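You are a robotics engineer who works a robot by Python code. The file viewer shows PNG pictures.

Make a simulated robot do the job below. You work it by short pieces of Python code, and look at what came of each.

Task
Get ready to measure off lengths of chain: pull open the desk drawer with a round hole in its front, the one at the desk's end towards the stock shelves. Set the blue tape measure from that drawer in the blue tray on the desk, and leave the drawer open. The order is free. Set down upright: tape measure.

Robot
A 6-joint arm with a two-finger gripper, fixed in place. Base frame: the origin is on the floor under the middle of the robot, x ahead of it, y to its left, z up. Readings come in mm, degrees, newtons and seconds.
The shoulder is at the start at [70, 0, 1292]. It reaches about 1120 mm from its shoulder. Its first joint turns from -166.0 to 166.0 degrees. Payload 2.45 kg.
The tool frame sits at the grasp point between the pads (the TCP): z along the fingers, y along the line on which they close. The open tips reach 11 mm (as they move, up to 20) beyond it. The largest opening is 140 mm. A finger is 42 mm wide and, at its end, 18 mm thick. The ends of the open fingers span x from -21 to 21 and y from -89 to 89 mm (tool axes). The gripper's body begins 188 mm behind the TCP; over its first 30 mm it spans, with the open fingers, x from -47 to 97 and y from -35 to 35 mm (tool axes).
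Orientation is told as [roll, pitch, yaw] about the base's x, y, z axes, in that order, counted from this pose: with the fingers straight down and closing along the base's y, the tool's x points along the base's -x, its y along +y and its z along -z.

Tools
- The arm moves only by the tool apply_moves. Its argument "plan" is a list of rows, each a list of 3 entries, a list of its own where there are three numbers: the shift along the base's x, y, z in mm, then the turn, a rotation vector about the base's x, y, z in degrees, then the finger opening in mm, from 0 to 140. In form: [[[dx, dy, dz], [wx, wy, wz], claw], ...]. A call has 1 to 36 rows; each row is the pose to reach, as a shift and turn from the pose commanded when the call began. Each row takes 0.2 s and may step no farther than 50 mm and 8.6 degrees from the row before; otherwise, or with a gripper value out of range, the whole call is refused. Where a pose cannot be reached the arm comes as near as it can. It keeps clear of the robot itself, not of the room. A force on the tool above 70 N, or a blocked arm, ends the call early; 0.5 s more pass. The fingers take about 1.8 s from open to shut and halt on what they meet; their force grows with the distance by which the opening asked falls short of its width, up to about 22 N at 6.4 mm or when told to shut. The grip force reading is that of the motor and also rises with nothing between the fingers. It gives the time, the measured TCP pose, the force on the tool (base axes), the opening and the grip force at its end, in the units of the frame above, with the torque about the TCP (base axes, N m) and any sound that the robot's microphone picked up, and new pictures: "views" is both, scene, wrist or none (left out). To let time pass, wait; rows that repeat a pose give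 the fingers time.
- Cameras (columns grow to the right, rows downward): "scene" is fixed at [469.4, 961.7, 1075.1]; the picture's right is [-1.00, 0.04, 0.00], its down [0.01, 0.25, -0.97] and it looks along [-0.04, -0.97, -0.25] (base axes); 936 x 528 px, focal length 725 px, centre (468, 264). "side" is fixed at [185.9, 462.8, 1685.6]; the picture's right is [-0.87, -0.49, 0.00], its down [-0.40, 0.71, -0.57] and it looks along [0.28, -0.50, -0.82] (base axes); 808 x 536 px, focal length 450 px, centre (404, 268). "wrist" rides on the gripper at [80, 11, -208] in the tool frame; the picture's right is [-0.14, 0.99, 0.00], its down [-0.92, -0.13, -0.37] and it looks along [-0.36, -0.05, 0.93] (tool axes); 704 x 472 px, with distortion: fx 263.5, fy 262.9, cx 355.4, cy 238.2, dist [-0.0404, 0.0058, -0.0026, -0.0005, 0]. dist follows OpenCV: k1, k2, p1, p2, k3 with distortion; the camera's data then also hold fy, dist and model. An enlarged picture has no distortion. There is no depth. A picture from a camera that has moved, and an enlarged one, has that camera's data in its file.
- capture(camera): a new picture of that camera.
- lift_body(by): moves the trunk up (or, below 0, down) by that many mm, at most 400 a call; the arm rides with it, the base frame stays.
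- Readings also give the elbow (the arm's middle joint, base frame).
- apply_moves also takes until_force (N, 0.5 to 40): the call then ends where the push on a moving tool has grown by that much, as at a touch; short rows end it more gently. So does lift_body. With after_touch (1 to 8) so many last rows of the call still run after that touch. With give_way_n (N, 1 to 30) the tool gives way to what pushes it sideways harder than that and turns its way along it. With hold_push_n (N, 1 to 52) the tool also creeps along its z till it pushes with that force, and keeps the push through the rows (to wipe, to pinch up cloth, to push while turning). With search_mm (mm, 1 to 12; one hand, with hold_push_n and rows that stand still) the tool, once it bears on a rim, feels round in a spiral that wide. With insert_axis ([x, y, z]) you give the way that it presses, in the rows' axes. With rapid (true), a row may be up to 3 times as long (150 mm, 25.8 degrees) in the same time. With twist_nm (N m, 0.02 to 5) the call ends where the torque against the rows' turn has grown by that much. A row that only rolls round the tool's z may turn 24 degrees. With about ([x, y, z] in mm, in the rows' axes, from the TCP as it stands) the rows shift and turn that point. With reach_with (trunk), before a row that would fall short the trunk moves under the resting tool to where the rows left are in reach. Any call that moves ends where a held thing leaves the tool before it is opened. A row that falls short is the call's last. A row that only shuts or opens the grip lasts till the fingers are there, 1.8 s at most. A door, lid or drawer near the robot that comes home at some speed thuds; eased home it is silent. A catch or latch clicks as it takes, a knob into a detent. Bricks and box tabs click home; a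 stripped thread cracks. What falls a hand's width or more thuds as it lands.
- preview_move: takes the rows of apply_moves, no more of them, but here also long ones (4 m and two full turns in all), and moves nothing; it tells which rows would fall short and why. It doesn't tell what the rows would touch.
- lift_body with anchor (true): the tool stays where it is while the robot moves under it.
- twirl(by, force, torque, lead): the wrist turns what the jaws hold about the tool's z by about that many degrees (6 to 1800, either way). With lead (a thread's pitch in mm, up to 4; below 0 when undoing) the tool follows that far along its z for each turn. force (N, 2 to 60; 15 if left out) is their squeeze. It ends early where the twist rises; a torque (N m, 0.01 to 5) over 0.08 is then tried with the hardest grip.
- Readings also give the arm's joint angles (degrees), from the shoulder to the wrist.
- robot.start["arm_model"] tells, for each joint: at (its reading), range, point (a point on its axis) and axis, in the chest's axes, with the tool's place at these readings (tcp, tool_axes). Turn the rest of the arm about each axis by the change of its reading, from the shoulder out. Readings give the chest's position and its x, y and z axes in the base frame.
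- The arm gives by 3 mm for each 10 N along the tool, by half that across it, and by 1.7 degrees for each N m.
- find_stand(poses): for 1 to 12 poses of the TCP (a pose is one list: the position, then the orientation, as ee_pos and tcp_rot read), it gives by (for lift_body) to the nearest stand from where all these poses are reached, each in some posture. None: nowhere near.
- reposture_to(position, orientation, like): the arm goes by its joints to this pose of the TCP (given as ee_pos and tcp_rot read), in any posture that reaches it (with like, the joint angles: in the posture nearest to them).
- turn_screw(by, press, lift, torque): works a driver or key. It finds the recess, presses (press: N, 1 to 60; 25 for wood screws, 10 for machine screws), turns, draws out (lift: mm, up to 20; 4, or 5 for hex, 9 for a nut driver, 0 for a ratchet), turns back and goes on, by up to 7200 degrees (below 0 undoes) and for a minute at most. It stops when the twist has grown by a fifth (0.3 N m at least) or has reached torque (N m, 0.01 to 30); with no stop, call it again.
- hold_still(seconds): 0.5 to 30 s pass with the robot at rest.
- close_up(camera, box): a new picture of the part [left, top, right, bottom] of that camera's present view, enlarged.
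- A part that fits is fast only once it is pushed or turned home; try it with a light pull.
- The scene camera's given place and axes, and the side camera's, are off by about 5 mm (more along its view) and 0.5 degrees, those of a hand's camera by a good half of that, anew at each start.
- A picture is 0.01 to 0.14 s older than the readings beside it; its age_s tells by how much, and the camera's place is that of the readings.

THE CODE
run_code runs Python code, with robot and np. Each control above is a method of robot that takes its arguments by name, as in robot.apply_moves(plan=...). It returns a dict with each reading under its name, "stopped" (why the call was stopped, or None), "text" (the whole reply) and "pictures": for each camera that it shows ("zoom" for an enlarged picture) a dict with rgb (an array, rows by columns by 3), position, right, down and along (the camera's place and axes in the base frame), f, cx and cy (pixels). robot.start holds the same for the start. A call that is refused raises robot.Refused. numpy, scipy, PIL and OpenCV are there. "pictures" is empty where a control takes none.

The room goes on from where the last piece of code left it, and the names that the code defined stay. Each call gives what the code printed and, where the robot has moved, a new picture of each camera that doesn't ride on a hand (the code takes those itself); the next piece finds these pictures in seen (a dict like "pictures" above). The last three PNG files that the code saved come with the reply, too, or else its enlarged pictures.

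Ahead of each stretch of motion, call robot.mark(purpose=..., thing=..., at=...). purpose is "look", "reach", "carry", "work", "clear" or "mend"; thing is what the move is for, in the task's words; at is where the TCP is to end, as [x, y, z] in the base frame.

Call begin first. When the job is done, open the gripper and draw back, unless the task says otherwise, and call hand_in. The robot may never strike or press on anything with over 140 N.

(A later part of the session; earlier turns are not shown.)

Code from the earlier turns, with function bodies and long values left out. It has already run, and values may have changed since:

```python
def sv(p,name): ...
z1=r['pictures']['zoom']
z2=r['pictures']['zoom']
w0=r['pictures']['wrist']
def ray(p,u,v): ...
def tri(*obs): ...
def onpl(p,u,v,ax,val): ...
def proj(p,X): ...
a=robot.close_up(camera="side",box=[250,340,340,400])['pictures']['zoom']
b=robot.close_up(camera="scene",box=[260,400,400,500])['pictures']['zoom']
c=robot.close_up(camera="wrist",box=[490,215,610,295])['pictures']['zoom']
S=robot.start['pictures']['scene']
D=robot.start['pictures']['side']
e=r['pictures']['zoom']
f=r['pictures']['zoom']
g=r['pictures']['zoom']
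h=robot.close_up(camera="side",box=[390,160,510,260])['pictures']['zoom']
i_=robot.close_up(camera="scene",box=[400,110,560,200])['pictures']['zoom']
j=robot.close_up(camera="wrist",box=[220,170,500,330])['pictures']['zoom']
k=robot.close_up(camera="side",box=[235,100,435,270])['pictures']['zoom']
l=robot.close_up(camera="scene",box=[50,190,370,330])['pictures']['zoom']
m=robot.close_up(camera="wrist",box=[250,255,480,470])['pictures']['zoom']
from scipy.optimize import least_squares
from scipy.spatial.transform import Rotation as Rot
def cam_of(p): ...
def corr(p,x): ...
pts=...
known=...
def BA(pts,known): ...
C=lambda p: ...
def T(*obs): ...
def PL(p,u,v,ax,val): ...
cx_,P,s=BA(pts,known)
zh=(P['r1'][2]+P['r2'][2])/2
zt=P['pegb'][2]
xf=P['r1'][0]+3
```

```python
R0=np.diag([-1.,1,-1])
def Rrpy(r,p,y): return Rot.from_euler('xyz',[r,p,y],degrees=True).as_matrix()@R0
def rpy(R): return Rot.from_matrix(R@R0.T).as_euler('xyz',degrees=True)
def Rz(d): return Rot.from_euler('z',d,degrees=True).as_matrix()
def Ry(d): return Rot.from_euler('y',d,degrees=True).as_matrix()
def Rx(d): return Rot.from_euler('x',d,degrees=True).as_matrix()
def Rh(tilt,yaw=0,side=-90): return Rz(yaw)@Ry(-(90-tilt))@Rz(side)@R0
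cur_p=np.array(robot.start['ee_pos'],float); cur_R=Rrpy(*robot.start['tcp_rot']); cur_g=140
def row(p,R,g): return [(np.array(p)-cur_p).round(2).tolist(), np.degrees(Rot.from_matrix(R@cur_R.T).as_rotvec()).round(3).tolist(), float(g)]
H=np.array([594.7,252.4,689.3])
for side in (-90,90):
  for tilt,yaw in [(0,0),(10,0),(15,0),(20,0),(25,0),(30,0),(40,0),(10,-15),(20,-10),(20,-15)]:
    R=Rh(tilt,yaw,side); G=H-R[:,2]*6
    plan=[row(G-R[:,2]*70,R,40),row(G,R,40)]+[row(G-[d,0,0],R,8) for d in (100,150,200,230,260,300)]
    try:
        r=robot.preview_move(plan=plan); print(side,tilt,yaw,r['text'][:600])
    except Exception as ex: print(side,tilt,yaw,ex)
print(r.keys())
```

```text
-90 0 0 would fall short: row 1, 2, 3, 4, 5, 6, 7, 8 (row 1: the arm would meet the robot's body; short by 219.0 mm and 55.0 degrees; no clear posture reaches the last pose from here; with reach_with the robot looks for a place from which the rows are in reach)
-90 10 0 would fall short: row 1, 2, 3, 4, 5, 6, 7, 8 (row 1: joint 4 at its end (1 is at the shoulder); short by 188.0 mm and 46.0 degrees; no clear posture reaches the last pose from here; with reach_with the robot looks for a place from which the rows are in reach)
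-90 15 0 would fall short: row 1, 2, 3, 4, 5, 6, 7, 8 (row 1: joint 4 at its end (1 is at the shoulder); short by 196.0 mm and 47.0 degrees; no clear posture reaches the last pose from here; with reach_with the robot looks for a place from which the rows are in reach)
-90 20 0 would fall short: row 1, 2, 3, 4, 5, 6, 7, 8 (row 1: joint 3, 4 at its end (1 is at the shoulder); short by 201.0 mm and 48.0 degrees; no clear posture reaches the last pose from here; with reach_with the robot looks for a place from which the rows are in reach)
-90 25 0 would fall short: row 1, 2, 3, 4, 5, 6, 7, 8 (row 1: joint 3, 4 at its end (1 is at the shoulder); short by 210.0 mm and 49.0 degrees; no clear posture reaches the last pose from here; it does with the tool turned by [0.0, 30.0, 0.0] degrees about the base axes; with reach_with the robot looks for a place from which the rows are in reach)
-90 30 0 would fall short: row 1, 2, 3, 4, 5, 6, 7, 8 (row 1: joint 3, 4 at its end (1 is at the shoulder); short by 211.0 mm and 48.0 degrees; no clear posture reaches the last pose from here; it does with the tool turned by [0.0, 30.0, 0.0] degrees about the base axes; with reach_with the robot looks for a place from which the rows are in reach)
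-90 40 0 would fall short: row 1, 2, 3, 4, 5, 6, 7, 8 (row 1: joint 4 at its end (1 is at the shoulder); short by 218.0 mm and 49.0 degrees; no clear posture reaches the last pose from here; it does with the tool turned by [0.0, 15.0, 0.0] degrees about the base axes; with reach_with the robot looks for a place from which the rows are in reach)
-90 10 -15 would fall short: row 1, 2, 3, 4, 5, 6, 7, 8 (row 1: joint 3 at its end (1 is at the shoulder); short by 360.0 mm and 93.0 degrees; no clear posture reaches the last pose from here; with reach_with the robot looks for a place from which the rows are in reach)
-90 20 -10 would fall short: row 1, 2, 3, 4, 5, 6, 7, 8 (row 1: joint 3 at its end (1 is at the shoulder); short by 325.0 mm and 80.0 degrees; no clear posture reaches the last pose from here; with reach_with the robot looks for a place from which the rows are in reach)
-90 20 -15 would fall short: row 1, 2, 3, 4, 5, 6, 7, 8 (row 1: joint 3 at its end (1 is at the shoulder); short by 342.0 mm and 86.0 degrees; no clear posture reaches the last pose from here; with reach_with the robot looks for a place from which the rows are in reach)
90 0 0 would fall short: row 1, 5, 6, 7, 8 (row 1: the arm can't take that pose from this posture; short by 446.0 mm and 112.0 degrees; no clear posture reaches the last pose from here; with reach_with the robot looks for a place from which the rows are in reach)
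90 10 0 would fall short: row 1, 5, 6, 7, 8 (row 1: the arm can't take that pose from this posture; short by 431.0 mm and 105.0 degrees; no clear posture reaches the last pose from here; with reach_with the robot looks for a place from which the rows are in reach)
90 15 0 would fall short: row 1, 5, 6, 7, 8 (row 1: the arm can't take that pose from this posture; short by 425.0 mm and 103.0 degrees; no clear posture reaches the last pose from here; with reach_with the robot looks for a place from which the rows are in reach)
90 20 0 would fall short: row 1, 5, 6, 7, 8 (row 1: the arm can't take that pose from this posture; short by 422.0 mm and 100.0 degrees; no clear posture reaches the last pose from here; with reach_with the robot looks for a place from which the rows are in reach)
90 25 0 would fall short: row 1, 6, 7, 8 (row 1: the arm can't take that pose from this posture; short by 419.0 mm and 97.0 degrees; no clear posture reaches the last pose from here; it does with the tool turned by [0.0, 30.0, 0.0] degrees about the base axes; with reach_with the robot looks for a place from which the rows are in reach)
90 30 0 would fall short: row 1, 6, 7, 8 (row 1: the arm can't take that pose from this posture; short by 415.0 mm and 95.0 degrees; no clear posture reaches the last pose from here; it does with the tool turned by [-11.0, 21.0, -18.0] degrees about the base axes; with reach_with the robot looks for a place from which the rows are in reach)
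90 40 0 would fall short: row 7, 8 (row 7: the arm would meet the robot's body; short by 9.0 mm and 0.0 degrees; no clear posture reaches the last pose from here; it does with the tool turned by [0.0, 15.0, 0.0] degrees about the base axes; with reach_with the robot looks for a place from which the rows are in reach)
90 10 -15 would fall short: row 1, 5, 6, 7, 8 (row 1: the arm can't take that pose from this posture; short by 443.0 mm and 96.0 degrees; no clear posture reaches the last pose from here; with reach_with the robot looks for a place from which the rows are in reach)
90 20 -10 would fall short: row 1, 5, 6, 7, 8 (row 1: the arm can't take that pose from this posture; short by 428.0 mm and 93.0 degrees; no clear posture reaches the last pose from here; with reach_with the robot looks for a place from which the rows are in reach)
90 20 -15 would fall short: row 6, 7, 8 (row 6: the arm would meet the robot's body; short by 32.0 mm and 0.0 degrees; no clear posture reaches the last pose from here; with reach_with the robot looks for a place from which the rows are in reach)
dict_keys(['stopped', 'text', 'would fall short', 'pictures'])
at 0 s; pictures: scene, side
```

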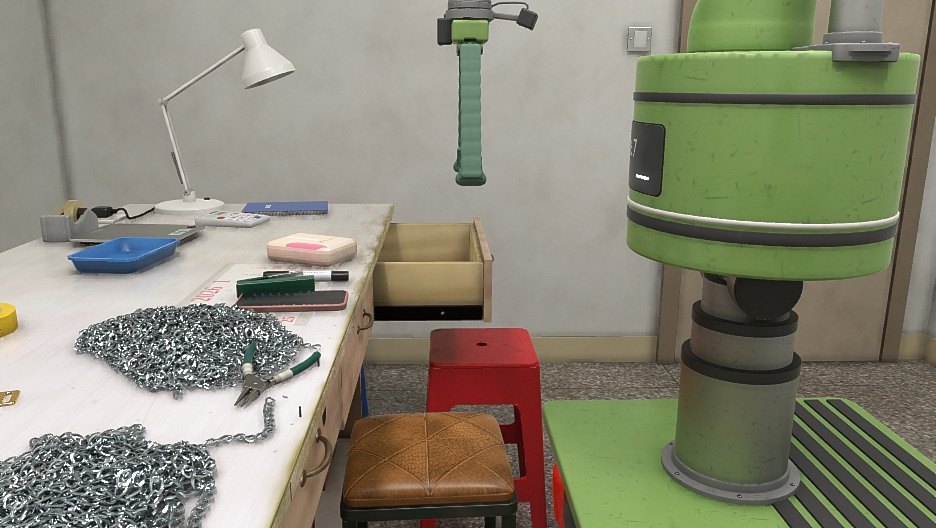

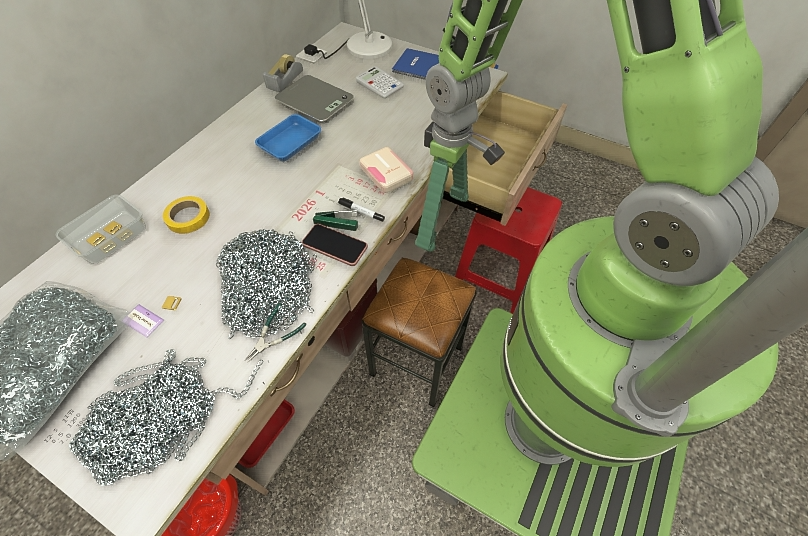

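```python
AM=robot.start['arm_model']; q0=np.array(AM['at']); PT=np.array(AM['point']); AX=np.array(AM['axis']); RG=np.array(AM['range'])
chest=np.array(robot.start['chest position'])
act=[0,1,3,4,5,6]
def fk(q,chest=chest):
    R=np.eye(3); t=np.zeros(3); pp=[]
    for n in range(7):
        pp.append(R@PT[n]+t+chest)
        if n==2: continue
        Rn=Rot.from_rotvec(AX[n]/np.linalg.norm(AX[n])*np.radians(q[n]-q0[n])).as_matrix()
        t=t+R@(PT[n]-Rn@PT[n]); R=R@Rn
    return R@np.array(AM['tcp'])+t+chest, R@R0, np.array(pp)
def ik(p,R,qi,chest=chest):
    def res(v):
        q=np.zeros(7); q[act]=v; P_,R_,_=fk(q,chest)
        return np.concatenate([P_-p,300*Rot.from_matrix(R_@R.T).as_rotvec(),1e-3*(v-np.array(qi)[act])])
    s=least_squares(res,np.array(qi)[act]); q=np.zeros(7); q[act]=s.x
    return q,np.linalg.norm(s.fun[:6])
def path(way,step=30,ang=6):
    out=[]
    for (p0,Ra,g0),(p1,Rb,g1) in zip(way[:-1],way[1:]):
        rv=Rot.from_matrix(Rb@Ra.T).as_rotvec()
        n=int(max(1,np.ceil(np.linalg.norm(np.array(p1)-p0)/step),np.ceil(np.degrees(np.linalg.norm(rv))/ang)))
        for t in np.arange(1,n+1)/n:
            out.append((np.array(p0)+(np.array(p1)-p0)*t,Rot.from_rotvec(rv*t).as_matrix()@Ra,g0+(g1-g0)*t))
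    return out
np.set_printoptions(suppress=True,linewidth=160)
for side in (-90,90):
  for tilt,yaw in [(25,0),(25,-20),(40,0)]:
    R=Rh(tilt,yaw,side); G=H-R[:,2]*6
    way=[(cur_p,cur_R,140),(np.array([540,150,880.]),Rh(65,yaw,side/2),90),(G-R[:,2]*50,R,40),(G,R,40),(G-[260,0,0],R,8)]
    q=q0.copy(); print(side,tilt,yaw)
    pa=path(way,40,8)
    for n,(p,R_,g_) in enumerate(pa):
        q,er=ik(p,R_,q)
        if n%4==3 or n==len(pa)-1: print('  ',p.round(0),q[act].round(0),round(er,1),'elb',fk(q)[2][3].round(0),'wr',fk(q)[2][5].round(0))
# drum
print([PL(S,u,v,1,0).tolist() for u,v in [(637,58),(627,240),(918,58),(893,255)]])
```

```text
-90 25 0
   [484.   8. 914.] [   1.   36.  140.  161.    8. -140.] 0.0 elb [ 345.   -5. 1606.] wr [ 414.   -6. 1226.]
   [540. 150. 880.] [ -24.   46.  134.  204.   25. -135.] 0.0 elb [ 367.  133. 1554.] wr [ 405.  150. 1170.]
   [542. 201. 796.] [-36.  70. 131. 203.  64. -97.] 0.0 elb [ 398.  238. 1395.] wr [ 316.  179. 1022.]
   [544. 252. 713.] [-54.  94. 107. 229.  78. -73.] 0.0 elb [ 313.  333. 1221.] wr [254. 252. 848.]
   [515. 252. 692.] [-59.  98. 105. 232.  78. -70.] 0.0 elb [ 283.  347. 1197.] wr [225. 252. 827.]
   [366. 252. 692.] [-89. 100. 109. 256.  69. -59.] 0.0 elb [  80.  403. 1182.] wr [ 76. 252. 827.]
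   [329. 252. 692.] [-97.  99. 109. 263.  65. -58.] 0.0 elb [  21.  401. 1183.] wr [ 39. 252. 827.]
-90 25 -20
   [477.  -7. 918.] [  1.  35. 140.   1.  -7.  26.] 0.0 elb [ 340.   -4. 1611.] wr [ 413.   -6. 1232.]
   [527. 119. 888.] [-24.  43. 134.  45. -21.  37.] 0.0 elb [ 358.  129. 1565.] wr [ 410.  153. 1183.]
   [543. 195. 817.] [-42.  62. 127.  48. -46.  77.] 0.0 elb [ 358.  259. 1448.] wr [ 343.  245. 1062.]
   [546. 255. 734.] [-58.  86. 102.  72. -63.  95.] 0.0 elb [ 291.  355. 1279.] wr [282. 341. 893.]
   [552. 254. 692.] [-59.  95.  91.  77. -66.  96.] 0.0 elb [ 280.  353. 1213.] wr [280. 353. 827.]
   [404. 254. 692.] [-80.  96.  98.  94. -63. 105.] 0.0 elb [ 140.  404. 1210.] wr [131. 354. 827.]
   [330. 254. 692.] [-92.  96.  99. 105. -60. 105.] 0.0 elb [  55.  409. 1209.] wr [ 57. 354. 827.]
-90 40 0
   [484.   8. 914.] [   1.   36.  140.  161.    8. -140.] 0.0 elb [ 345.   -5. 1606.] wr [ 414.   -6. 1226.]
   [540. 150. 880.] [ -24.   46.  134.  204.   25. -135.] 0.0 elb [ 367.  133. 1554.] wr [ 405.  150. 1170.]
   [547. 209. 792.] [-35.  67. 129. 205.  53. -96.] 0.0 elb [ 394.  231. 1420.] wr [ 344.  195. 1039.]
   [571. 252. 709.] [-45.  84. 111. 218.  61. -78.] 0.0 elb [ 368.  294. 1296.] wr [326. 252. 915.]
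   [479. 252. 693.] [-57.  88. 116. 225.  65. -68.] 0.0 elb [ 297.  351. 1267.] wr [233. 252. 899.]
   [330. 252. 693.] [-87.  90. 121. 244.  58. -53.] 0.0 elb [  94.  415. 1249.] wr [ 85. 252. 899.]
90 25 0
   [484.   8. 914.] [ -4.  36. 140.  23.  -8. -42.] 0.0 elb [ 344.   18. 1606.] wr [ 415.   22. 1227.]
   [540. 150. 880.] [-24.  45. 134.  24. -25. -45.] 0.0 elb [ 367.  133. 1554.] wr [ 405.  150. 1170.]
   [542. 201. 796.] [-42.  69. 127.  39. -57. -57.] 0.0 elb [ 369.  271. 1402.] wr [ 316.  224. 1022.]
   [544. 252. 713.] [-54.  94. 107.  49. -78. -73.] 0.0 elb [ 313.  333. 1221.] wr [254. 252. 848.]
   [515. 252. 692.] [-59.  97. 105.  52. -78. -70.] 0.0 elb [ 283.  347. 1197.] wr [225. 252. 827.]
   [366. 252. 692.] [-89. 100. 109.  76. -69. -59.] 0.0 elb [  80.  403. 1183.] wr [ 76. 252. 827.]
   [329. 252. 692.] [-97.  99. 109.  83. -65. -58.] 0.0 elb [  21.  401. 1183.] wr [ 39. 252. 827.]
90 25 -20
   [484.   8. 914.] [  -6.   36.  139. -127.    8.  120.] 0.0 elb [ 345.   31. 1605.] wr [ 421.   39. 1227.]
   [540. 150. 880.] [ -30.   46.  130. -123.   23.  127.] 0.0 elb [ 355.  163. 1550.] wr [ 413.  196. 1170.]
   [544. 210. 796.] [ -49.   68.  117. -110.   47.  115.] 0.0 elb [ 334.  302. 1408.] wr [ 339.  308. 1022.]
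   [547. 270. 713.] [ -61.   92.   93. -101.   66.   95.] 0.0 elb [ 271.  362. 1234.] wr [274. 369. 848.]
   [515. 254. 692.] [ -64.   95.   93. -100.   66.   99.] 0.0 elb [ 250.  369. 1213.] wr [243. 353. 827.]
   [367. 254. 692.] [-86.  96.  98. -81.  62. 106.] 0.0 elb [  98.  409. 1209.] wr [ 94. 353. 827.]
   [330. 254. 692.] [-92.  96.  99. -75.  60. 105.] 0.0 elb [  55.  410. 1209.] wr [ 57. 353. 827.]
90 40 0
   [484.   8. 914.] [ -4.  36. 140.  23.  -8. -42.] 0.0 elb [ 344.   18. 1606.] wr [ 415.   22. 1227.]
   [540. 150. 880.] [-24.  45. 134.  24. -25. -45.] 0.0 elb [ 367.  133. 1554.] wr [ 405.  150. 1170.]
   [547. 209. 792.] [-39.  66. 126.  35. -49. -62.] 0.0 elb [ 379.  250. 1423.] wr [ 344.  222. 1039.]
   [571. 252. 709.] [-45.  84. 111.  38. -61. -78.] 0.0 elb [ 368.  294. 1297.] wr [326. 252. 915.]
   [479. 252. 693.] [-57.  88. 116.  45. -65. -68.] 0.0 elb [ 297.  351. 1267.] wr [234. 252. 899.]
   [330. 252. 693.] [-87.  90. 121.  64. -58. -53.] 0.0 elb [  94.  415. 1249.] wr [ 85. 252. 899.]
[[213.9, 0.0, 1110.3], [214.4, 0.0, 868.9], [-159.9, -0.0, 1110.3], [-164.8, 0.0, 843.5]]
at 0 s; pictures: none, as the robot has not moved
```

```python
def Rg(tilt,yaw,side=-90): return Ry(tilt)@Rz(yaw)@Rh(0,0,side)
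def jpath(qa,qb,n):
    return [fk(qa+(qb-qa)*t)[:2] for t in np.arange(1,n+1)/n]
seeds={(-90,'A'):[-55,90,0,105,55,-70,100],(-90,'B'):[-55,90,0,105,-125,70,-80],(90,'A'):[-55,90,0,105,55,-70,-80],(90,'B'):[-55,90,0,105,-125,70,100]}
for key in [(-90,'B'),(90,'B')]:
  for tilt,yaw in [(0,-10),(0,-20),(0,-30),(10,-10),(10,-20),(20,0),(20,-10),(20,-15),(20,-20),(30,0),(30,-10),(30,-15),(40,0),(40,-10)]:
    R=Rg(tilt,yaw,key[0]); G=H-R[:,2]*6
    qb,er=ik(G-R[:,2]*50,R,seeds[key])
    plan=[row(p,R_,60) for p,R_ in jpath(q0,qb,14)]+[row(G,R,40)]+[row(G-[d,0,0],R,8) for d in range(20,340,20)]
    r=robot.preview_move(plan=plan); w=r['would fall short']
    print(key,tilt,yaw,qb[act].round(0),str(w)[:170])
```

```text
(-90, 'B') 0 -10 [ -64.  116.   71. -106.   92.  -84.] row 10, 11, 12, 13, 14, 15, 16, 17, 18, 19, 20, 21, 22, 23, 24, 25, 26, 27, 28, 29, 30, 31 (row 10: joint 4 at its end (1 is at the shoulder); short by 22.0 mm and 141.0 
(-90, 'B') 0 -20 [-66. 116.  60. -94.  90. -93.] row 11, 12, 13, 14, 15, 16, 17, 18, 19, 20, 21, 22, 23, 24, 25, 26, 27, 28, 29, 30, 31 (row 11: the arm can't take that pose from this posture; short by 24.0 mm and 165.0
(-90, 'B') 0 -30 [ -66.  120.   44.  -84.   92. -106.] row 11, 12, 13, 14, 15, 16, 17, 18, 19, 20, 21, 22, 23, 24, 25, 26, 27, 28, 29, 30, 31 (row 11: the arm can't take that pose from this posture; short by 22.0 mm and 167.0
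(-90, 'B') 10 -10 [ -63.  106.   85. -108.   83.  -81.] row 10, 11, 12, 13, 14, 15, 16, 17, 18, 19, 20, 21, 22, 23, 24, 25, 26, 27, 28, 29, 30, 31 (row 10: the arm can't take that pose from this posture; short by 26.0 mm and 1
(-90, 'B') 10 -20 [-65. 106.  75. -95.  81. -92.] row 11, 12, 13, 14, 15, 16, 17, 18, 19, 20, 21, 22, 23, 24, 25, 26, 27, 28, 29, 30, 31 (row 11: the arm can't take that pose from this posture; short by 24.0 mm and 165.0
(-90, 'B') 20 0 [ -56.   98.  103. -128.   83.  -72.] row 10, 11, 12, 13, 14, 15, 16, 17, 18, 19, 20, 21, 22, 23, 24, 25, 26, 27, 28, 29, 30, 31 (row 10: joint 4 at its end (1 is at the shoulder); short by 23.0 mm and 120.0 
(-90, 'B') 20 -10 [ -61.   97.   95. -112.   75.  -81.] row 10, 11, 12, 13, 14, 15, 16, 17, 18, 19, 20, 21, 22, 23, 24, 25, 26, 27, 28, 29, 30, 31 (row 10: joint 4 at its end (1 is at the shoulder); short by 22.0 mm and 143.0 
(-90, 'B') 20 -15 [ -62.   97.   91. -104.   72.  -87.] row 10, 11, 12, 13, 14, 15, 16, 17, 18, 19, 20, 21, 22, 23, 24, 25, 26, 27, 28, 29, 30, 31 (row 10: the arm can't take that pose from this posture; short by 25.0 mm and 1
(-90, 'B') 20 -20 [-63.  98.  85. -97.  72. -94.] row 10, 11, 12, 13, 14, 15, 16, 17, 18, 19, 20, 21, 22, 23, 24, 25, 26, 27, 28, 29, 30, 31 (row 10: the arm can't take that pose from this posture; short by 23.0 mm and 1
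(-90, 'B') 30 0 [ -52.   90.  110. -135.   73.  -74.] row 10, 11, 12, 13, 14, 15, 16, 17, 18, 19, 20, 21, 22, 23, 24, 25, 26, 27, 28, 29, 30, 31 (row 10: joint 4 at its end (1 is at the shoulder); short by 22.0 mm and 120.0 
(-90, 'B') 30 -10 [ -57.   89.  103. -117.   65.  -84.] row 10, 11, 12, 13, 14, 15, 16, 17, 18, 19, 20, 21, 22, 23, 24, 25, 26, 27, 28, 29, 30, 31 (row 10: the arm can't take that pose from this posture; short by 24.0 mm and 1
(-90, 'B') 30 -15 [ -59.   89.   98. -107.   63.  -91.] row 10, 11, 12, 13, 14, 15, 16, 17, 18, 19, 20, 21, 22, 23, 24, 25, 26, 27, 28, 29, 30, 31 (row 10: the arm can't take that pose from this posture; short by 23.0 mm and 1
(-90, 'B') 40 0 [ -47.   82.  115. -141.   62.  -76.] row 10, 11, 12, 13, 14, 15, 16, 17, 18, 19, 20, 21, 22, 23, 24, 25, 26, 27, 28, 29, 30, 31 (row 10: joint 4 at its end (1 is at the shoulder); short by 21.0 mm and 120.0 
(-90, 'B') 40 -10 [ -53.   81.  107. -120.   55.  -88.] row 10, 11, 12, 13, 14, 15, 16, 17, 18, 19, 20, 21, 22, 23, 24, 25, 26, 27, 28, 29, 30, 31 (row 10: the arm can't take that pose from this posture; short by 23.0 mm and 1
(90, 'B') 0 -10 [ -64.  116.   71. -106.   92.   96.] row 25, 26, 27, 28, 29, 30, 31 (row 25: the arm would meet the robot's body; short by 18.0 mm and 0.0 degrees; no clear posture reaches the last pose from here; with reac
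(90, 'B') 0 -20 [-66. 116.  60. -94.  90.  87.] row 25, 26, 27, 28, 29, 30, 31 (row 25: the arm would meet the robot's body; short by 8.0 mm and 0.0 degrees; no clear posture reaches the last pose from here; with reach
(90, 'B') 0 -30 [-66. 120.  44. -84.  92.  74.] row 14, 15, 26, 27, 28, 29, 30, 31 (row 14: joint 2 at its end (1 is at the shoulder); short by 9.0 mm and 2.0 degrees; no clear posture reaches the last pose from here; 
(90, 'B') 10 -10 [ -63.  106.   85. -108.   83.   99.] row 25, 26, 27, 28, 29, 30, 31 (row 25: the arm would meet the robot's body; short by 18.0 mm and 0.0 degrees; no clear posture reaches the last pose from here; with reac
(90, 'B') 10 -20 [-65. 106.  75. -95.  81.  88.] row 25, 26, 27, 28, 29, 30, 31 (row 25: the arm would meet the robot's body; short by 8.0 mm and 0.0 degrees; no clear posture reaches the last pose from here; with reach
(90, 'B') 20 0 [ -56.   98.  103. -128.   83.  108.] row 25, 26, 27, 28, 29, 30, 31 (row 25: the arm would meet the robot's body; short by 4.0 mm and 0.0 degrees; no clear posture reaches the last pose from here; with reach
(90, 'B') 20 -10 [ -61.   97.   95. -112.   75.   99.] row 25, 26, 27, 28, 29, 30, 31 (row 25: the arm would meet the robot's body; short by 5.0 mm and 0.0 degrees; no clear posture reaches the last pose from here; with reach
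(90, 'B') 20 -15 [ -62.   97.   91. -104.   72.   93.] row 26, 27, 28, 29, 30, 31 (row 26: the arm would meet the robot's body; short by 21.0 mm and 0.0 degrees; no clear posture reaches the last pose from here; with reach_wi
(90, 'B') 20 -20 [-63.  98.  85. -97.  72.  86.] row 26, 27, 28, 29, 30, 31 (row 26: the arm would meet the robot's body; short by 16.0 mm and 0.0 degrees; no clear posture reaches the last pose from here; with reach_wi
(90, 'B') 30 0 [ -52.   90.  110. -135.   73.  106.] row 27, 28, 29, 30, 31 (row 27: the arm would meet the robot's body; short by 21.0 mm and 0.0 degrees; no clear posture reaches the last pose from here; it does with the 
(90, 'B') 30 -10 [ -57.   89.  103. -117.   65.   96.] row 27, 28, 29, 30, 31 (row 27: the arm would meet the robot's body; short by 22.0 mm and 0.0 degrees; no clear posture reaches the last pose from here; it does with the 
(90, 'B') 30 -15 [ -59.   89.   98. -107.   63.   89.] row 27, 28, 29, 30, 31 (row 27: the arm would meet the robot's body; short by 19.0 mm and 0.0 degrees; no clear posture reaches the last pose from here; it does with the 
(90, 'B') 40 0 [ -47.   82.  115. -141.   62.  104.] row 28, 29, 30, 31 (row 28: the arm would meet the robot's body; short by 9.0 mm and 0.0 degrees; no clear posture reaches the last pose from here; it does with the tool 
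(90, 'B') 40 -10 [ -53.   81.  107. -120.   55.   92.] row 28, 29, 30, 31 (row 28: the arm would meet the robot's body; short by 10.0 mm and 0.0 degrees; no clear posture reaches the last pose from here; it does with the tool
at 0 s; pictures: scene, side
```

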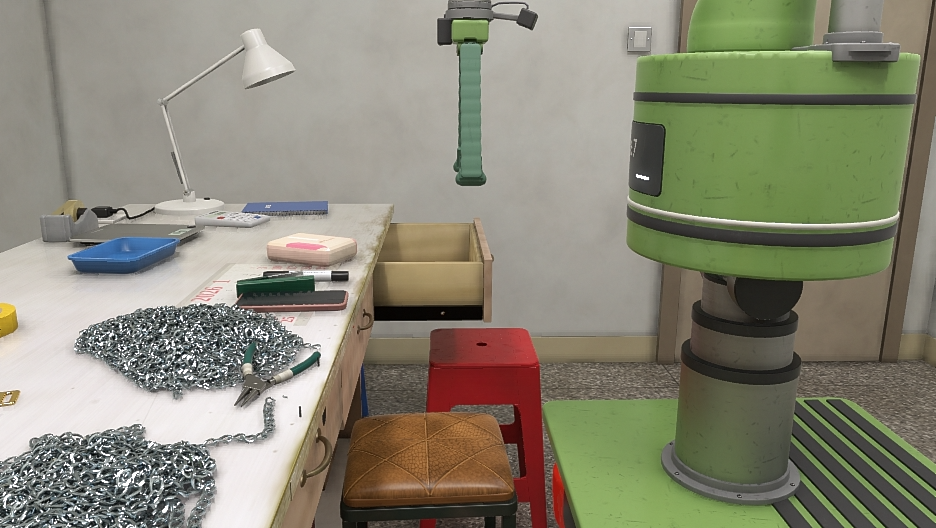

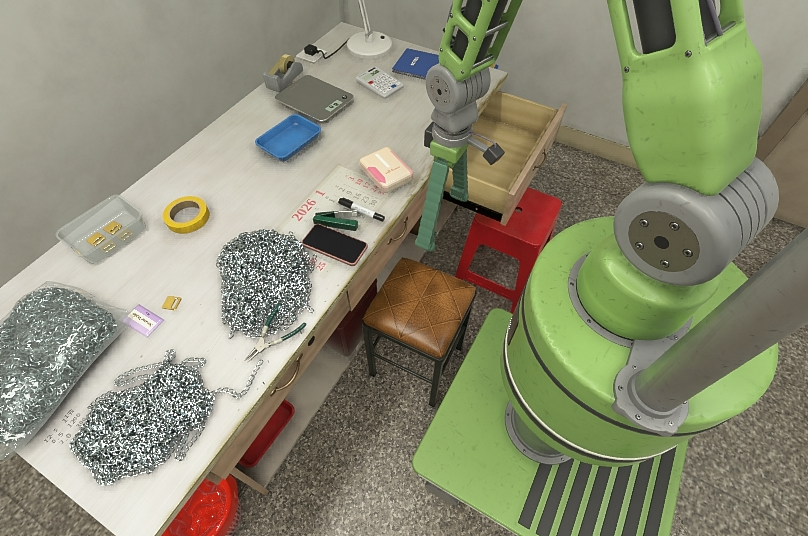

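```python
RH=Rg(40,0,90); print(RH.round(3),rpy(RH))
zt_=RH[:,2]; up=np.array([np.sin(np.radians(40)),0,np.cos(np.radians(40))])
G=H-zt_*10
PRE=G-zt_*40-up*4
qb,er=ik(PRE,RH,seeds[(90,'A')]); print(qb,er)
def ease(n,a=.25):
    t=np.arange(1,n+1)/n; v=1/(1-a)
    return np.where(t<a,v*t*t/(2*a),np.where(t>1-a,1-v*(1-t)**2/(2*a),v*(t-a/2)))
def jrows(qa,qb,n,pa,pb,Ra,Rb):
    e0=pa-fk(qa)[0]; e1=pb-fk(qb)[0]; out=[]
    for t in ease(n):
        p,R,pp=fk(qa+(qb-qa)*t); out.append((p+e0*(1-t)+e1*t,R,t,pp))
    out[-1]=(pb,Rb,1,out[-1][3])
    return out
def steps(plan):
    P_=np.array([[0,0,0]]+[r[0] for r in plan]); W=Rot.from_rotvec(np.radians([[0,0,0]]+[r[1] for r in plan]))
    Wv=np.array([[0,0,0]]+[r[1] for r in plan])
    return np.linalg.norm(np.diff(P_,axis=0),axis=1).max().round(1), np.degrees((W[1:]*W[:-1].inv()).magnitude()).max().round(1), np.linalg.norm(np.diff(Wv,axis=0),axis=1).max().round(1)
jr=jrows(q0,qb,22,cur_p,PRE,cur_R,RH)
for p,R,t,pp in jr: print(p.round(0),R[:,2].round(2),'wrist',pp[5].round(0),'cam',(p+R@[80,11,-208]).round(0),'elb',pp[3].round(0))
plan=[row(p,R,140+(24-140)*min(1,t*1.3)) for p,R,t,pp in jr]
print(steps(plan)); print(robot.preview_move(plan=plan+[row(G,RH,24)]+[row(G-[d,0,0],RH,0) for d in (100,200,230,240,245,250,255,260,270)])['text'])
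```

```text
[[-0.    -0.643  0.766]
 [-1.     0.     0.   ]
 [-0.    -0.766 -0.643]] [-50.  -0.  90.]
[-46.68165904  82.73380516   0.         113.77209341  39.08005995 -62.16031675 -76.48391783] 9.329584570839216e-06
[ 430. -131.  947.] [ 0. -0. -1.] wrist [ 431. -131. 1267.] cam [ 349. -121. 1155.] elb [ 303.  -84. 1628.]
[ 439. -126.  942.] [ 0.02 -0.   -1.  ] wrist [ 435. -125. 1262.] cam [ 355. -117. 1149.] elb [ 309.  -82. 1624.]
[ 452. -115.  934.] [ 0.04 -0.01 -1.  ] wrist [ 442. -114. 1254.] cam [ 363. -109. 1139.] elb [ 319.  -76. 1618.]
[ 470. -101.  923.] [ 0.07 -0.01 -1.  ] wrist [ 450.  -98. 1242.] cam [ 375.  -98. 1124.] elb [ 334.  -68. 1609.]
[492. -81. 908.] [ 0.11 -0.01 -0.99] wrist [ 459.  -77. 1226.] cam [ 389.  -83. 1106.] elb [ 351.  -55. 1596.]
[515. -56. 891.] [ 0.16 -0.02 -0.99] wrist [ 468.  -50. 1207.] cam [ 404.  -64. 1084.] elb [ 370.  -38. 1580.]
[536. -30. 873.] [ 0.2  -0.03 -0.98] wrist [ 473.  -22. 1187.] cam [ 417.  -44. 1061.] elb [ 387.  -17. 1563.]
[553.  -3. 856.] [ 0.25 -0.03 -0.97] wrist [ 476.    7. 1166.] cam [ 427.  -23. 1039.] elb [ 402.    5. 1545.]
[567.  24. 839.] [ 0.29 -0.04 -0.96] wrist [ 475.   35. 1145.] cam [ 436.   -2. 1017.] elb [ 415.   30. 1526.]
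[578.  50. 823.] [ 0.34 -0.04 -0.94] wrist [ 471.   64. 1124.] cam [441.  20. 996.] elb [ 424.   56. 1507.]
[586.  77. 807.] [ 0.39 -0.05 -0.92] wrist [ 464.   92. 1102.] cam [444.  41. 975.] elb [ 430.   84. 1487.]
[592. 103. 792.] [ 0.43 -0.05 -0.9 ] wrist [ 454.  119. 1080.] cam [445.  61. 955.] elb [ 433.  112. 1466.]
[594. 127. 778.] [ 0.48 -0.05 -0.88] wrist [ 442.  144. 1059.] cam [443.  81. 936.] elb [ 433.  141. 1445.]
[593. 151. 765.] [ 0.53 -0.05 -0.85] wrist [ 426.  168. 1037.] cam [439.  99. 918.] elb [ 429.  170. 1423.]
[590. 173. 753.] [ 0.57 -0.05 -0.82] wrist [ 408.  190. 1015.] cam [433. 116. 901.] elb [ 422.  198. 1401.]
[585. 194. 743.] [ 0.62 -0.05 -0.78] wrist [387. 209. 993.] cam [425. 132. 885.] elb [ 412.  225. 1378.]
[578. 214. 734.] [ 0.67 -0.04 -0.75] wrist [365. 226. 972.] cam [416. 146. 871.] elb [ 398.  251. 1356.]
[570. 228. 727.] [ 0.7  -0.03 -0.71] wrist [346. 237. 955.] cam [406. 157. 860.] elb [ 385.  271. 1337.]
[564. 239. 723.] [ 0.73 -0.02 -0.68] wrist [330. 245. 941.] cam [398. 164. 853.] elb [ 374.  286. 1323.]
[558. 247. 720.] [ 0.75 -0.01 -0.66] wrist [318. 249. 932.] cam [392. 169. 848.] elb [ 365.  296. 1312.]
[555. 251. 719.] [ 0.76 -0.   -0.65] wrist [311. 252. 926.] cam [389. 172. 845.] elb [ 359.  302. 1306.]
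[554. 252. 718.] [ 0.77  0.   -0.64] wrist [309. 252. 924.] cam [387. 172. 844.] elb [ 357.  304. 1304.]
(np.float64(38.0), np.float64(6.6), np.float64(6.6))
would fall short: row 30, 31, 32 (row 30: the arm would meet the robot's body; short by 6.0 mm and 0.0 degrees; no clear posture reaches the last pose from here; it does with the tool turned by [-7.0, 11.0, -8.0] degrees about the base axes; with reach_with the robot looks for a place from which the rows are in reach)
at 0 s; pictures: scene, side
```

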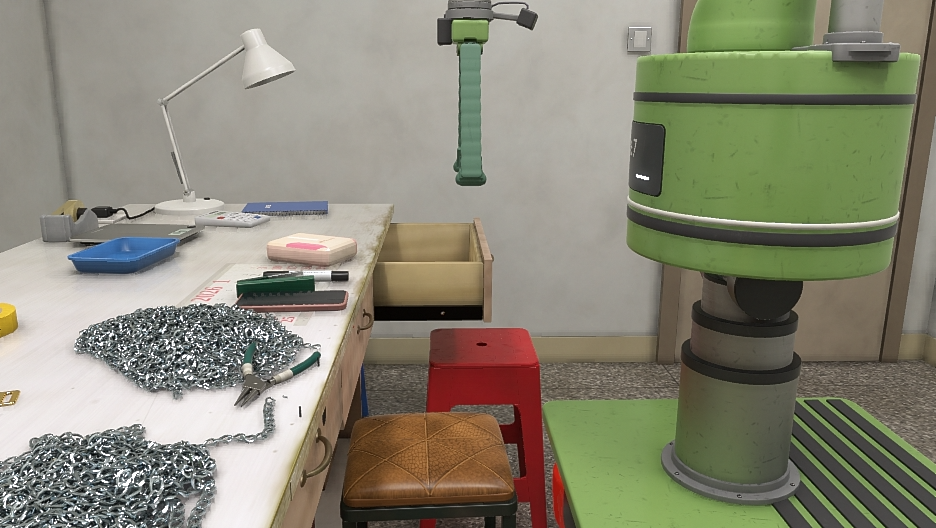

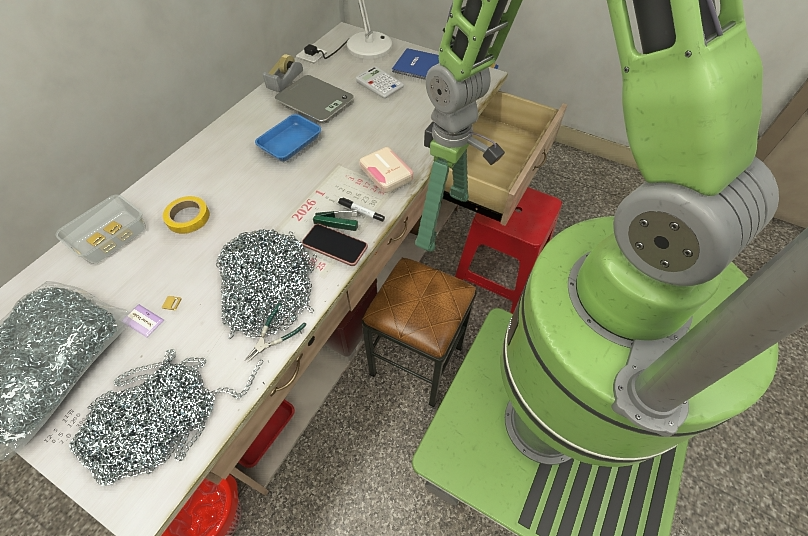

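```python
def bez(cp,t):
    cp=[np.array(x,float) for x in cp]
    while len(cp)>1: cp=[x*(1-t)+y*t for x,y in zip(cp[:-1],cp[1:])]
    return cp[0]
def wrows(qa,qb,cp,Rb,n,ch=None,wt=lambda t:t,ts=None):
    ch=chest if ch is None else ch
    out=[]; v=np.array(qa)[[0,1,3]]
    for t in (ease(n) if ts is None else ts):
        q=qa+(qb-qa)*wt(t); p=bez(cp,t)
        def res(v):
            qq=q.copy(); qq[[0,1,3]]=v; return fk(qq,ch)[0]-p
        v=least_squares(res,v).x; q[[0,1,3]]=v
        _,R,pp=fk(q,ch); out.append((p,R,t,pp,q))
    out[-1]=(out[-1][0],Rb)+out[-1][2:]
    return out
jr=wrows(q0,qb,[cur_p,[525,130,800],PRE],RH,21)
for p,R,t,pp,q in jr: print(p.round(0),q[act].round(0),'wrist',pp[5].round(0),'cam',(p+R@[80,11,-208]).round(0))
plan=[row(p,R,140+(22-140)*min(1,t*1.4)) for p,R,t,pp,q in jr]
print(steps(plan)); print(robot.preview_move(plan=plan+[row(G,RH,24)]+[row(G-[d,0,0],RH,0) for d in (100,200,230,240,245)])['text'])
```

```text
[ 428. -130.  947.] [ 20.  31. 135.   0.  15. -21.] wrist [ 429. -131. 1267.] cam [ 348. -120. 1155.]
[ 432. -121.  942.] [ 19.  31. 135.   1.  13. -22.] wrist [ 430. -121. 1262.] cam [ 350. -113. 1149.]
[ 438. -105.  933.] [ 16.  32. 136.   2.  11. -23.] wrist [ 431. -106. 1253.] cam [ 353. -101. 1139.]
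[446. -84. 921.] [ 13.  34. 136.   4.   8. -26.] wrist [ 433.  -84. 1240.] cam [ 357.  -85. 1125.]
[455. -57. 905.] [  9.  37. 136.   6.   3. -29.] wrist [ 434.  -56. 1225.] cam [ 361.  -65. 1108.]
[466. -27. 888.] [  4.  39. 136.   8.  -2. -32.] wrist [ 434.  -24. 1206.] cam [ 367.  -42. 1087.]
[476.   2. 871.] [ -1.  42. 136.  11.  -6. -36.] wrist [ 432.    8. 1188.] cam [ 372.  -20. 1067.]
[486.  30. 855.] [ -6.  45. 135.  13. -11. -40.] wrist [ 428.   38. 1170.] cam [ 376.    2. 1047.]
[495.  57. 839.] [-11.  49. 134.  16. -16. -43.] wrist [ 422.   68. 1151.] cam [ 380.   23. 1027.]
[504.  82. 824.] [-15.  52. 133.  18. -21. -47.] wrist [ 415.   95. 1131.] cam [ 383.   43. 1008.]
[512. 107. 810.] [-20.  55. 132.  21. -26. -50.] wrist [ 406.  121. 1111.] cam [386.  62. 988.]
[519. 130. 795.] [-24.  58. 131.  23. -31. -54.] wrist [ 395.  146. 1090.] cam [388.  80. 969.]
[526. 152. 782.] [-28.  62. 129.  26. -36. -57.] wrist [ 383.  168. 1068.] cam [389.  97. 949.]
[532. 174. 769.] [-32.  65. 127.  28. -41. -61.] wrist [ 370.  188. 1044.] cam [390. 113. 930.]
[538. 193. 756.] [-36.  69. 124.  31. -46. -64.] wrist [ 357.  206. 1020.] cam [391. 129. 911.]
[544. 212. 745.] [-39.  73. 122.  33. -50. -68.] wrist [343. 223. 994.] cam [391. 143. 891.]
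[548. 227. 735.] [-42.  76. 119.  35. -55. -71.] wrist [331. 235. 970.] cam [390. 154. 875.]
[550. 239. 727.] [-44.  79. 117.  37. -58. -73.] wrist [321. 243. 950.] cam [389. 162. 861.]
[552. 246. 722.] [-46.  81. 115.  38. -60. -75.] wrist [314. 248. 936.] cam [388. 168. 852.]
[553. 251. 719.] [-46.  82. 114.  39. -62. -76.] wrist [310. 251. 927.] cam [388. 171. 846.]
[554. 252. 718.] [-47.  83. 114.  39. -62. -76.] wrist [309. 252. 924.] cam [387. 172. 844.]
(np.float64(36.2), np.float64(6.7), np.float64(6.8))
every row is in reach
at 0 s; pictures: scene, side
```

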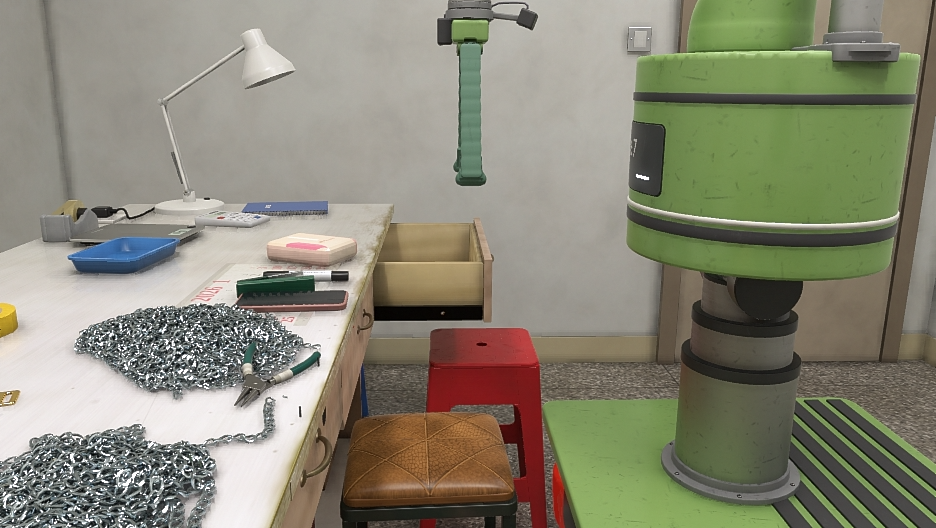

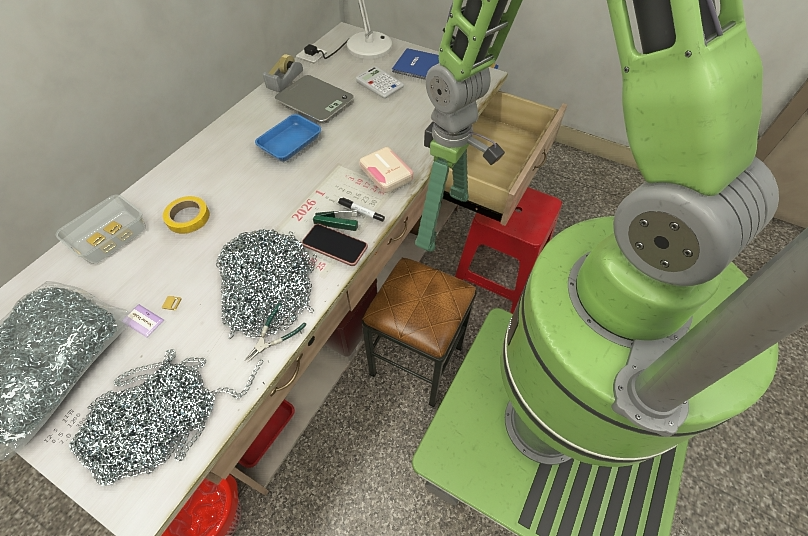

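```python
def go(poses,**kw):
    global cur_p,cur_R,cur_g,last,chest_now
    plan=[row(*x[:3]) for x in poses]
    r=robot.apply_moves(plan=plan,**kw); last=r
    if r['stopped']:
        cur_p=np.array(r['ee_pos'],float); cur_R=Rrpy(*r['tcp_rot'])
    else:
        cur_p=np.array(poses[-1][0],float); cur_R=poses[-1][1]
    cur_g=poses[-1][2]; chest_now=np.array(r['chest position'])
    print(r['text']); return r
robot.mark(purpose="reach",thing="handle of the desk drawer with a round hole",at=G.round(1).tolist())
r=go([(p,R,140+(20-140)*min(1,t*1.4)) for p,R,t,pp,q in jr],views="wrist")
w1=r['pictures']['wrist']; sv(w1,'w1.png')
b1=robot.close_up(camera="scene",box=[280,385,436,485])['pictures']['zoom']; sv(b1,'b1.png')
c1=robot.close_up(camera="wrist",box=[265,160,445,280])['pictures']['zoom']; sv(c1,'c1.png')
```

```text
time: 4.7
ee_pos: [556.5, 251.6, 718.3]
tcp_rot: [-50.0, -0.1, 90.0]
force: [0.2, 0.6, -0.1]
moment: [-0.04, -0.04, -0.04]
gripper_width: 19.4
finger_force: 0.1
joint angles: [-46.2, 82.8, 0.0, 113.6, 38.6, -62.2, -76.5]
elbow: [360.5, 301.9, 1304.5]
joints allow a turn about the tool's z of: [250.0, -90.0]
trunk travel left (down, up): [-102.0, 128.0]
chest position: [40.7, 0.2, 1290.9]
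chest axes: [[1.0, 0.0, 0.0], [0.0, 1.0, -0.0001], [0.0, 0.0001, 1.0]]
at 5 s; pictures: scene, side, w1.png, b1.png, c1.png
```

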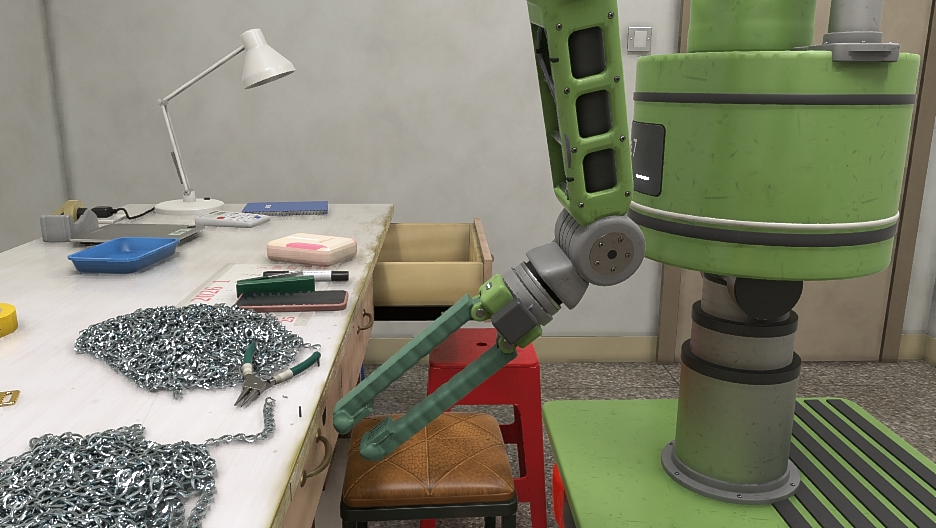

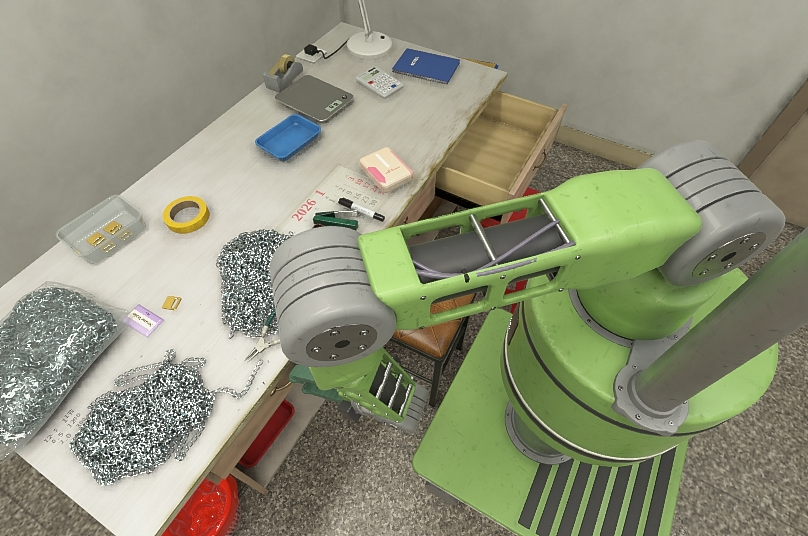

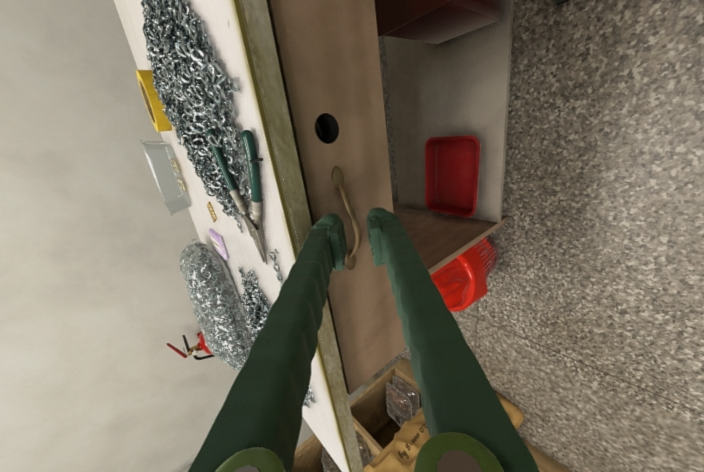

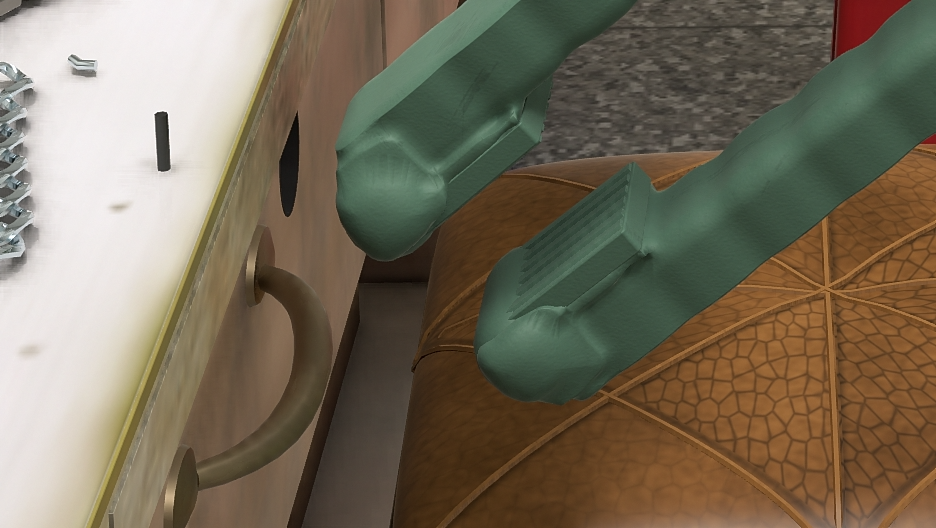

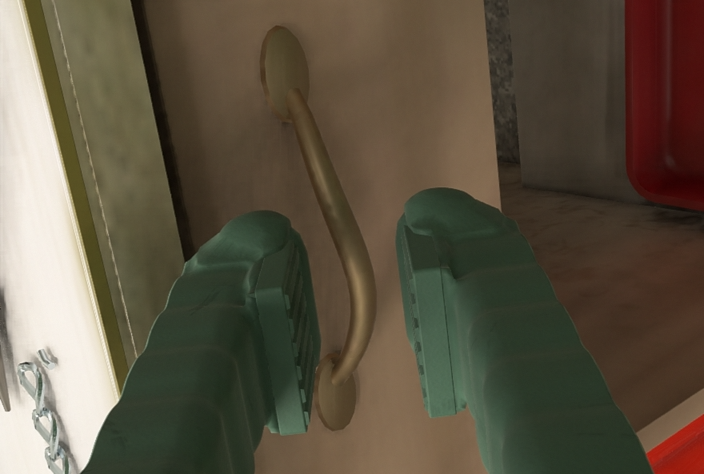

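```python
pts['r1']=pts['r1'][:3]+[(c1,287,75)]; pts['r2']=pts['r2'][:3]+[(c1,338,391)]
pts['up_near']=[(b1,541,141),(c1,307,432)]
pts['lo_near']=[(b1,622,232),(c1,430,417)]
pts['lo_far']=[(b1,633,163),(c1,412,271)]
cx_,P,s=BA(pts,known)
print(cx_.reshape(3,6).round(2)); print(s.cost); print(np.round(s.fun,1))
ee=np.array(last['ee_pos']); Re=Rrpy(*last['tcp_rot'])
for n in P: print(n,P[n], (Re.T@(P[n]-ee)).round(1) if n[:2] in('up','lo','r1','r2') else '')
zh=(P['r1'][2]+P['r2'][2])/2
print('bow from scene', [PL(b,u,v,2,zh).tolist() for u,v in [(461,265),(459,290),(457,305),(437,348)]])
print('bow from wrist', [PL(c1,u,v,2,zh).tolist() for u,v in [(313,150),(337,210),(355,260),(362,305),(355,345)]])
yy=P['up_near'][1]
print('upper outline',[(Re.T@(PL(b1,u,v,1,yy-2)-ee)).round(1).tolist() for u,v in [(415,250),(388,261),(358,248),(340,220),(337,152),(380,115),(520,3)]])
print('lower outline',[(Re.T@(PL(b1,u,v,1,yy-2)-ee)).round(1).tolist() for u,v in [(509,319),(478,352),(490,383),(520,401),(560,404),(600,390),(640,355),(800,235)]])
```

```text
[[ -2.56  -3.07 -12.79   0.32   0.02  -0.06]
 [ -1.36   4.47   4.9   -0.22   0.14   0.12]
 [ -0.53  -2.27  -3.96   0.12  -0.01  -0.2 ]]
23.27975062298565
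[-0.7 -0.9 -2.1  0.9  0.1 -0.2 -0.4  1.3  0.8 -0.6  0.4  0.3 -0.3 -1.1 -1.1  0.6 -0.  -1.  -0.3  0.6 -0.3 -0.3  0.5  0.   0.2 -0.6  0.9 -0.3 -0.3  0.6 -0.2
 -0.2 -0.5  0.5 -0.  -0.7 -0.2  0.2  0.4 -0.8  0.1 -0.9  0.3  0.8  0.7  0.4 -0.2 -0.4 -0.   0.   0.1 -0.5  0.1 -0.5 -0.5 -0.1  0.3 -0.8 -0.2 -0.5  0.7  0.3
  0.6  0.6 -0.2 -1.   0.9  0.4  0.4  0.8  0.1  0.1 -0.2 -0.1 -0.1 -0.1  0.1  0.   0.7  0.6 -1.  -0.4 -0.1 -0.1  0.2  0.1 -1.   1.9  0.  -1.5 -1.9 -0.2 -0.1
 -0.   0.1  0.   0.2  1.5  0.3 -0.  -0.7  1.5  0.   0.  -0.  -0.   0.1  0.1 -0.1 -0.  -0.4 -0.4  0.2  0.  -0.2 -0.7  0.5  0.2  0.8  0.3 -1.   0.1]
r1 [612.5 207.8 688. ] [ 43.9 -12.8  62.3]
r2 [612.8 301.7 687.8] [-50.  -12.8  62.8]
pegb [611.3 310.4 760.2] 
pegt [610.8 310.3 771.5] 
m1 [ 612.  -303.5  669.7] 
m2 [ 612.2 -208.7  670.4] 
screw [ 466.8 -507.7  600.4] 
stool [ 497.9 -191.   469.8] 
dcorner [  598.1 -1025.1   753.5] 
f1 [ 362.7 -503.9  718.4] 
f2 [  361.5 -1008.5   715.4] 
f3 [ 362.5 -504.4  580.6] 
pivot [668.9 248.3 770.7] 
calcblue [ 900.6 -730.   771.1] 
markerend [ 624.6 -202.   766.3] 
up_near [545.2 267.1 744.3] [-15.5 -12.6 -25.4]
lo_near [529.6 267.6 724.4] [-16.   12.6 -24.5]
lo_far [529.7 235.7 724.2] [ 15.9  12.7 -24.3]
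bow from scene [[596.4, 243.4, 687.9], [595.2, 253.9, 687.9], [594.8, 260.1, 687.9], [596.2, 277.1, 687.9]]
bow from wrist [[606.3, 227.7, 687.9], [599.6, 243.5, 687.9], [594.9, 256.9, 687.9], [594.7, 269.9, 687.9], [600.6, 283.4, 687.9]]
upper outline [[-13.5, -10.9, 10.3], [-13.5, -12.6, 16.0], [-13.5, -18.7, 18.6], [-13.5, -25.6, 17.2], [-13.5, -36.9, 7.6], [-13.6, -37.3, -4.2], [-13.6, -36.9, -41.2]]
lower outline [[-13.5, 12.9, 6.3], [-13.5, 14.2, 16.0], [-13.5, 21.0, 18.8], [-13.4, 28.0, 16.9], [-13.4, 33.9, 11.3], [-13.4, 36.8, 3.1], [-13.5, 36.3, -8.2], [-13.5, 37.4, -50.0]]
at 5 s; pictures: none, as the robot has not moved
```

```python
def line_y(*obs):
    A=[];B=[]
    for p,u,v in obs:
        o,d=ray(C(p),u,v); n=np.array([d[2],-d[0]]); n/=np.linalg.norm(n); A.append(n); B.append(n@o[[0,2]])
    x=np.linalg.lstsq(np.array(A),np.array(B),rcond=None)[0]; return x.round(1),(np.array(A)@x-B).round(1)
print('lip bottom',line_y((c1,132,0),(c1,184,258),(a,533,0),(a,131,536),(c,350,252),(b,448,20),(b,270,528)))
print('hole',T((z1,456,148),(c,134,246),(b,437,85),(w1,327,128)))
```

```text
lip bottom (array([599.5, 735.2]), array([-0.2,  0.2, -0.1, -0.2,  0.2, -0.1,  0.1]))
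hole (array([614.2, 159.5, 689.6]), [0.5, 0.7, 1.3, 1.1])
at 5 s; pictures: none, as the robot has not moved
```

```python
cur_p=np.array([556.5,251.8,718.3])
H=np.array([594.8,254.0,687.9])
A1=H-zt_*13.5
p0=cur_p.copy()
r=go([(p0+(A1-p0)*t,RH,16) for t in (.2,.45,.7,.88,1)],until_force=5,views="none")
b2=robot.close_up(camera="scene",box=[280,395,420,485])['pictures']['zoom']; sv(b2,'b2.png')
c2=robot.close_up(camera="wrist",box=[265,180,445,300])['pictures']['zoom']; sv(c2,'c2.png')
```

```text
time: 6.6
ee_pos: [584.6, 254.3, 697.0]
tcp_rot: [-50.2, -0.1, 89.9]
force: [0.6, 0.4, -0.1]
moment: [0.0, 0.02, -0.01]
gripper_width: 15.7
finger_force: 0.0
joint angles: [-43.4, 85.2, 0.0, 107.8, 37.4, -60.0, -79.6]
elbow: [373.6, 285.8, 1287.5]
joints allow a turn about the tool's z of: [250.0, -90.0]
trunk travel left (down, up): [-102.0, 128.0]
chest position: [40.6, 0.0, 1290.9]
chest axes: [[1.0, 0.0, 0.0001], [0.0, 1.0, 0.0], [-0.0001, 0.0, 1.0]]
at 7 s; pictures: scene, side, b2.png, c2.png
```

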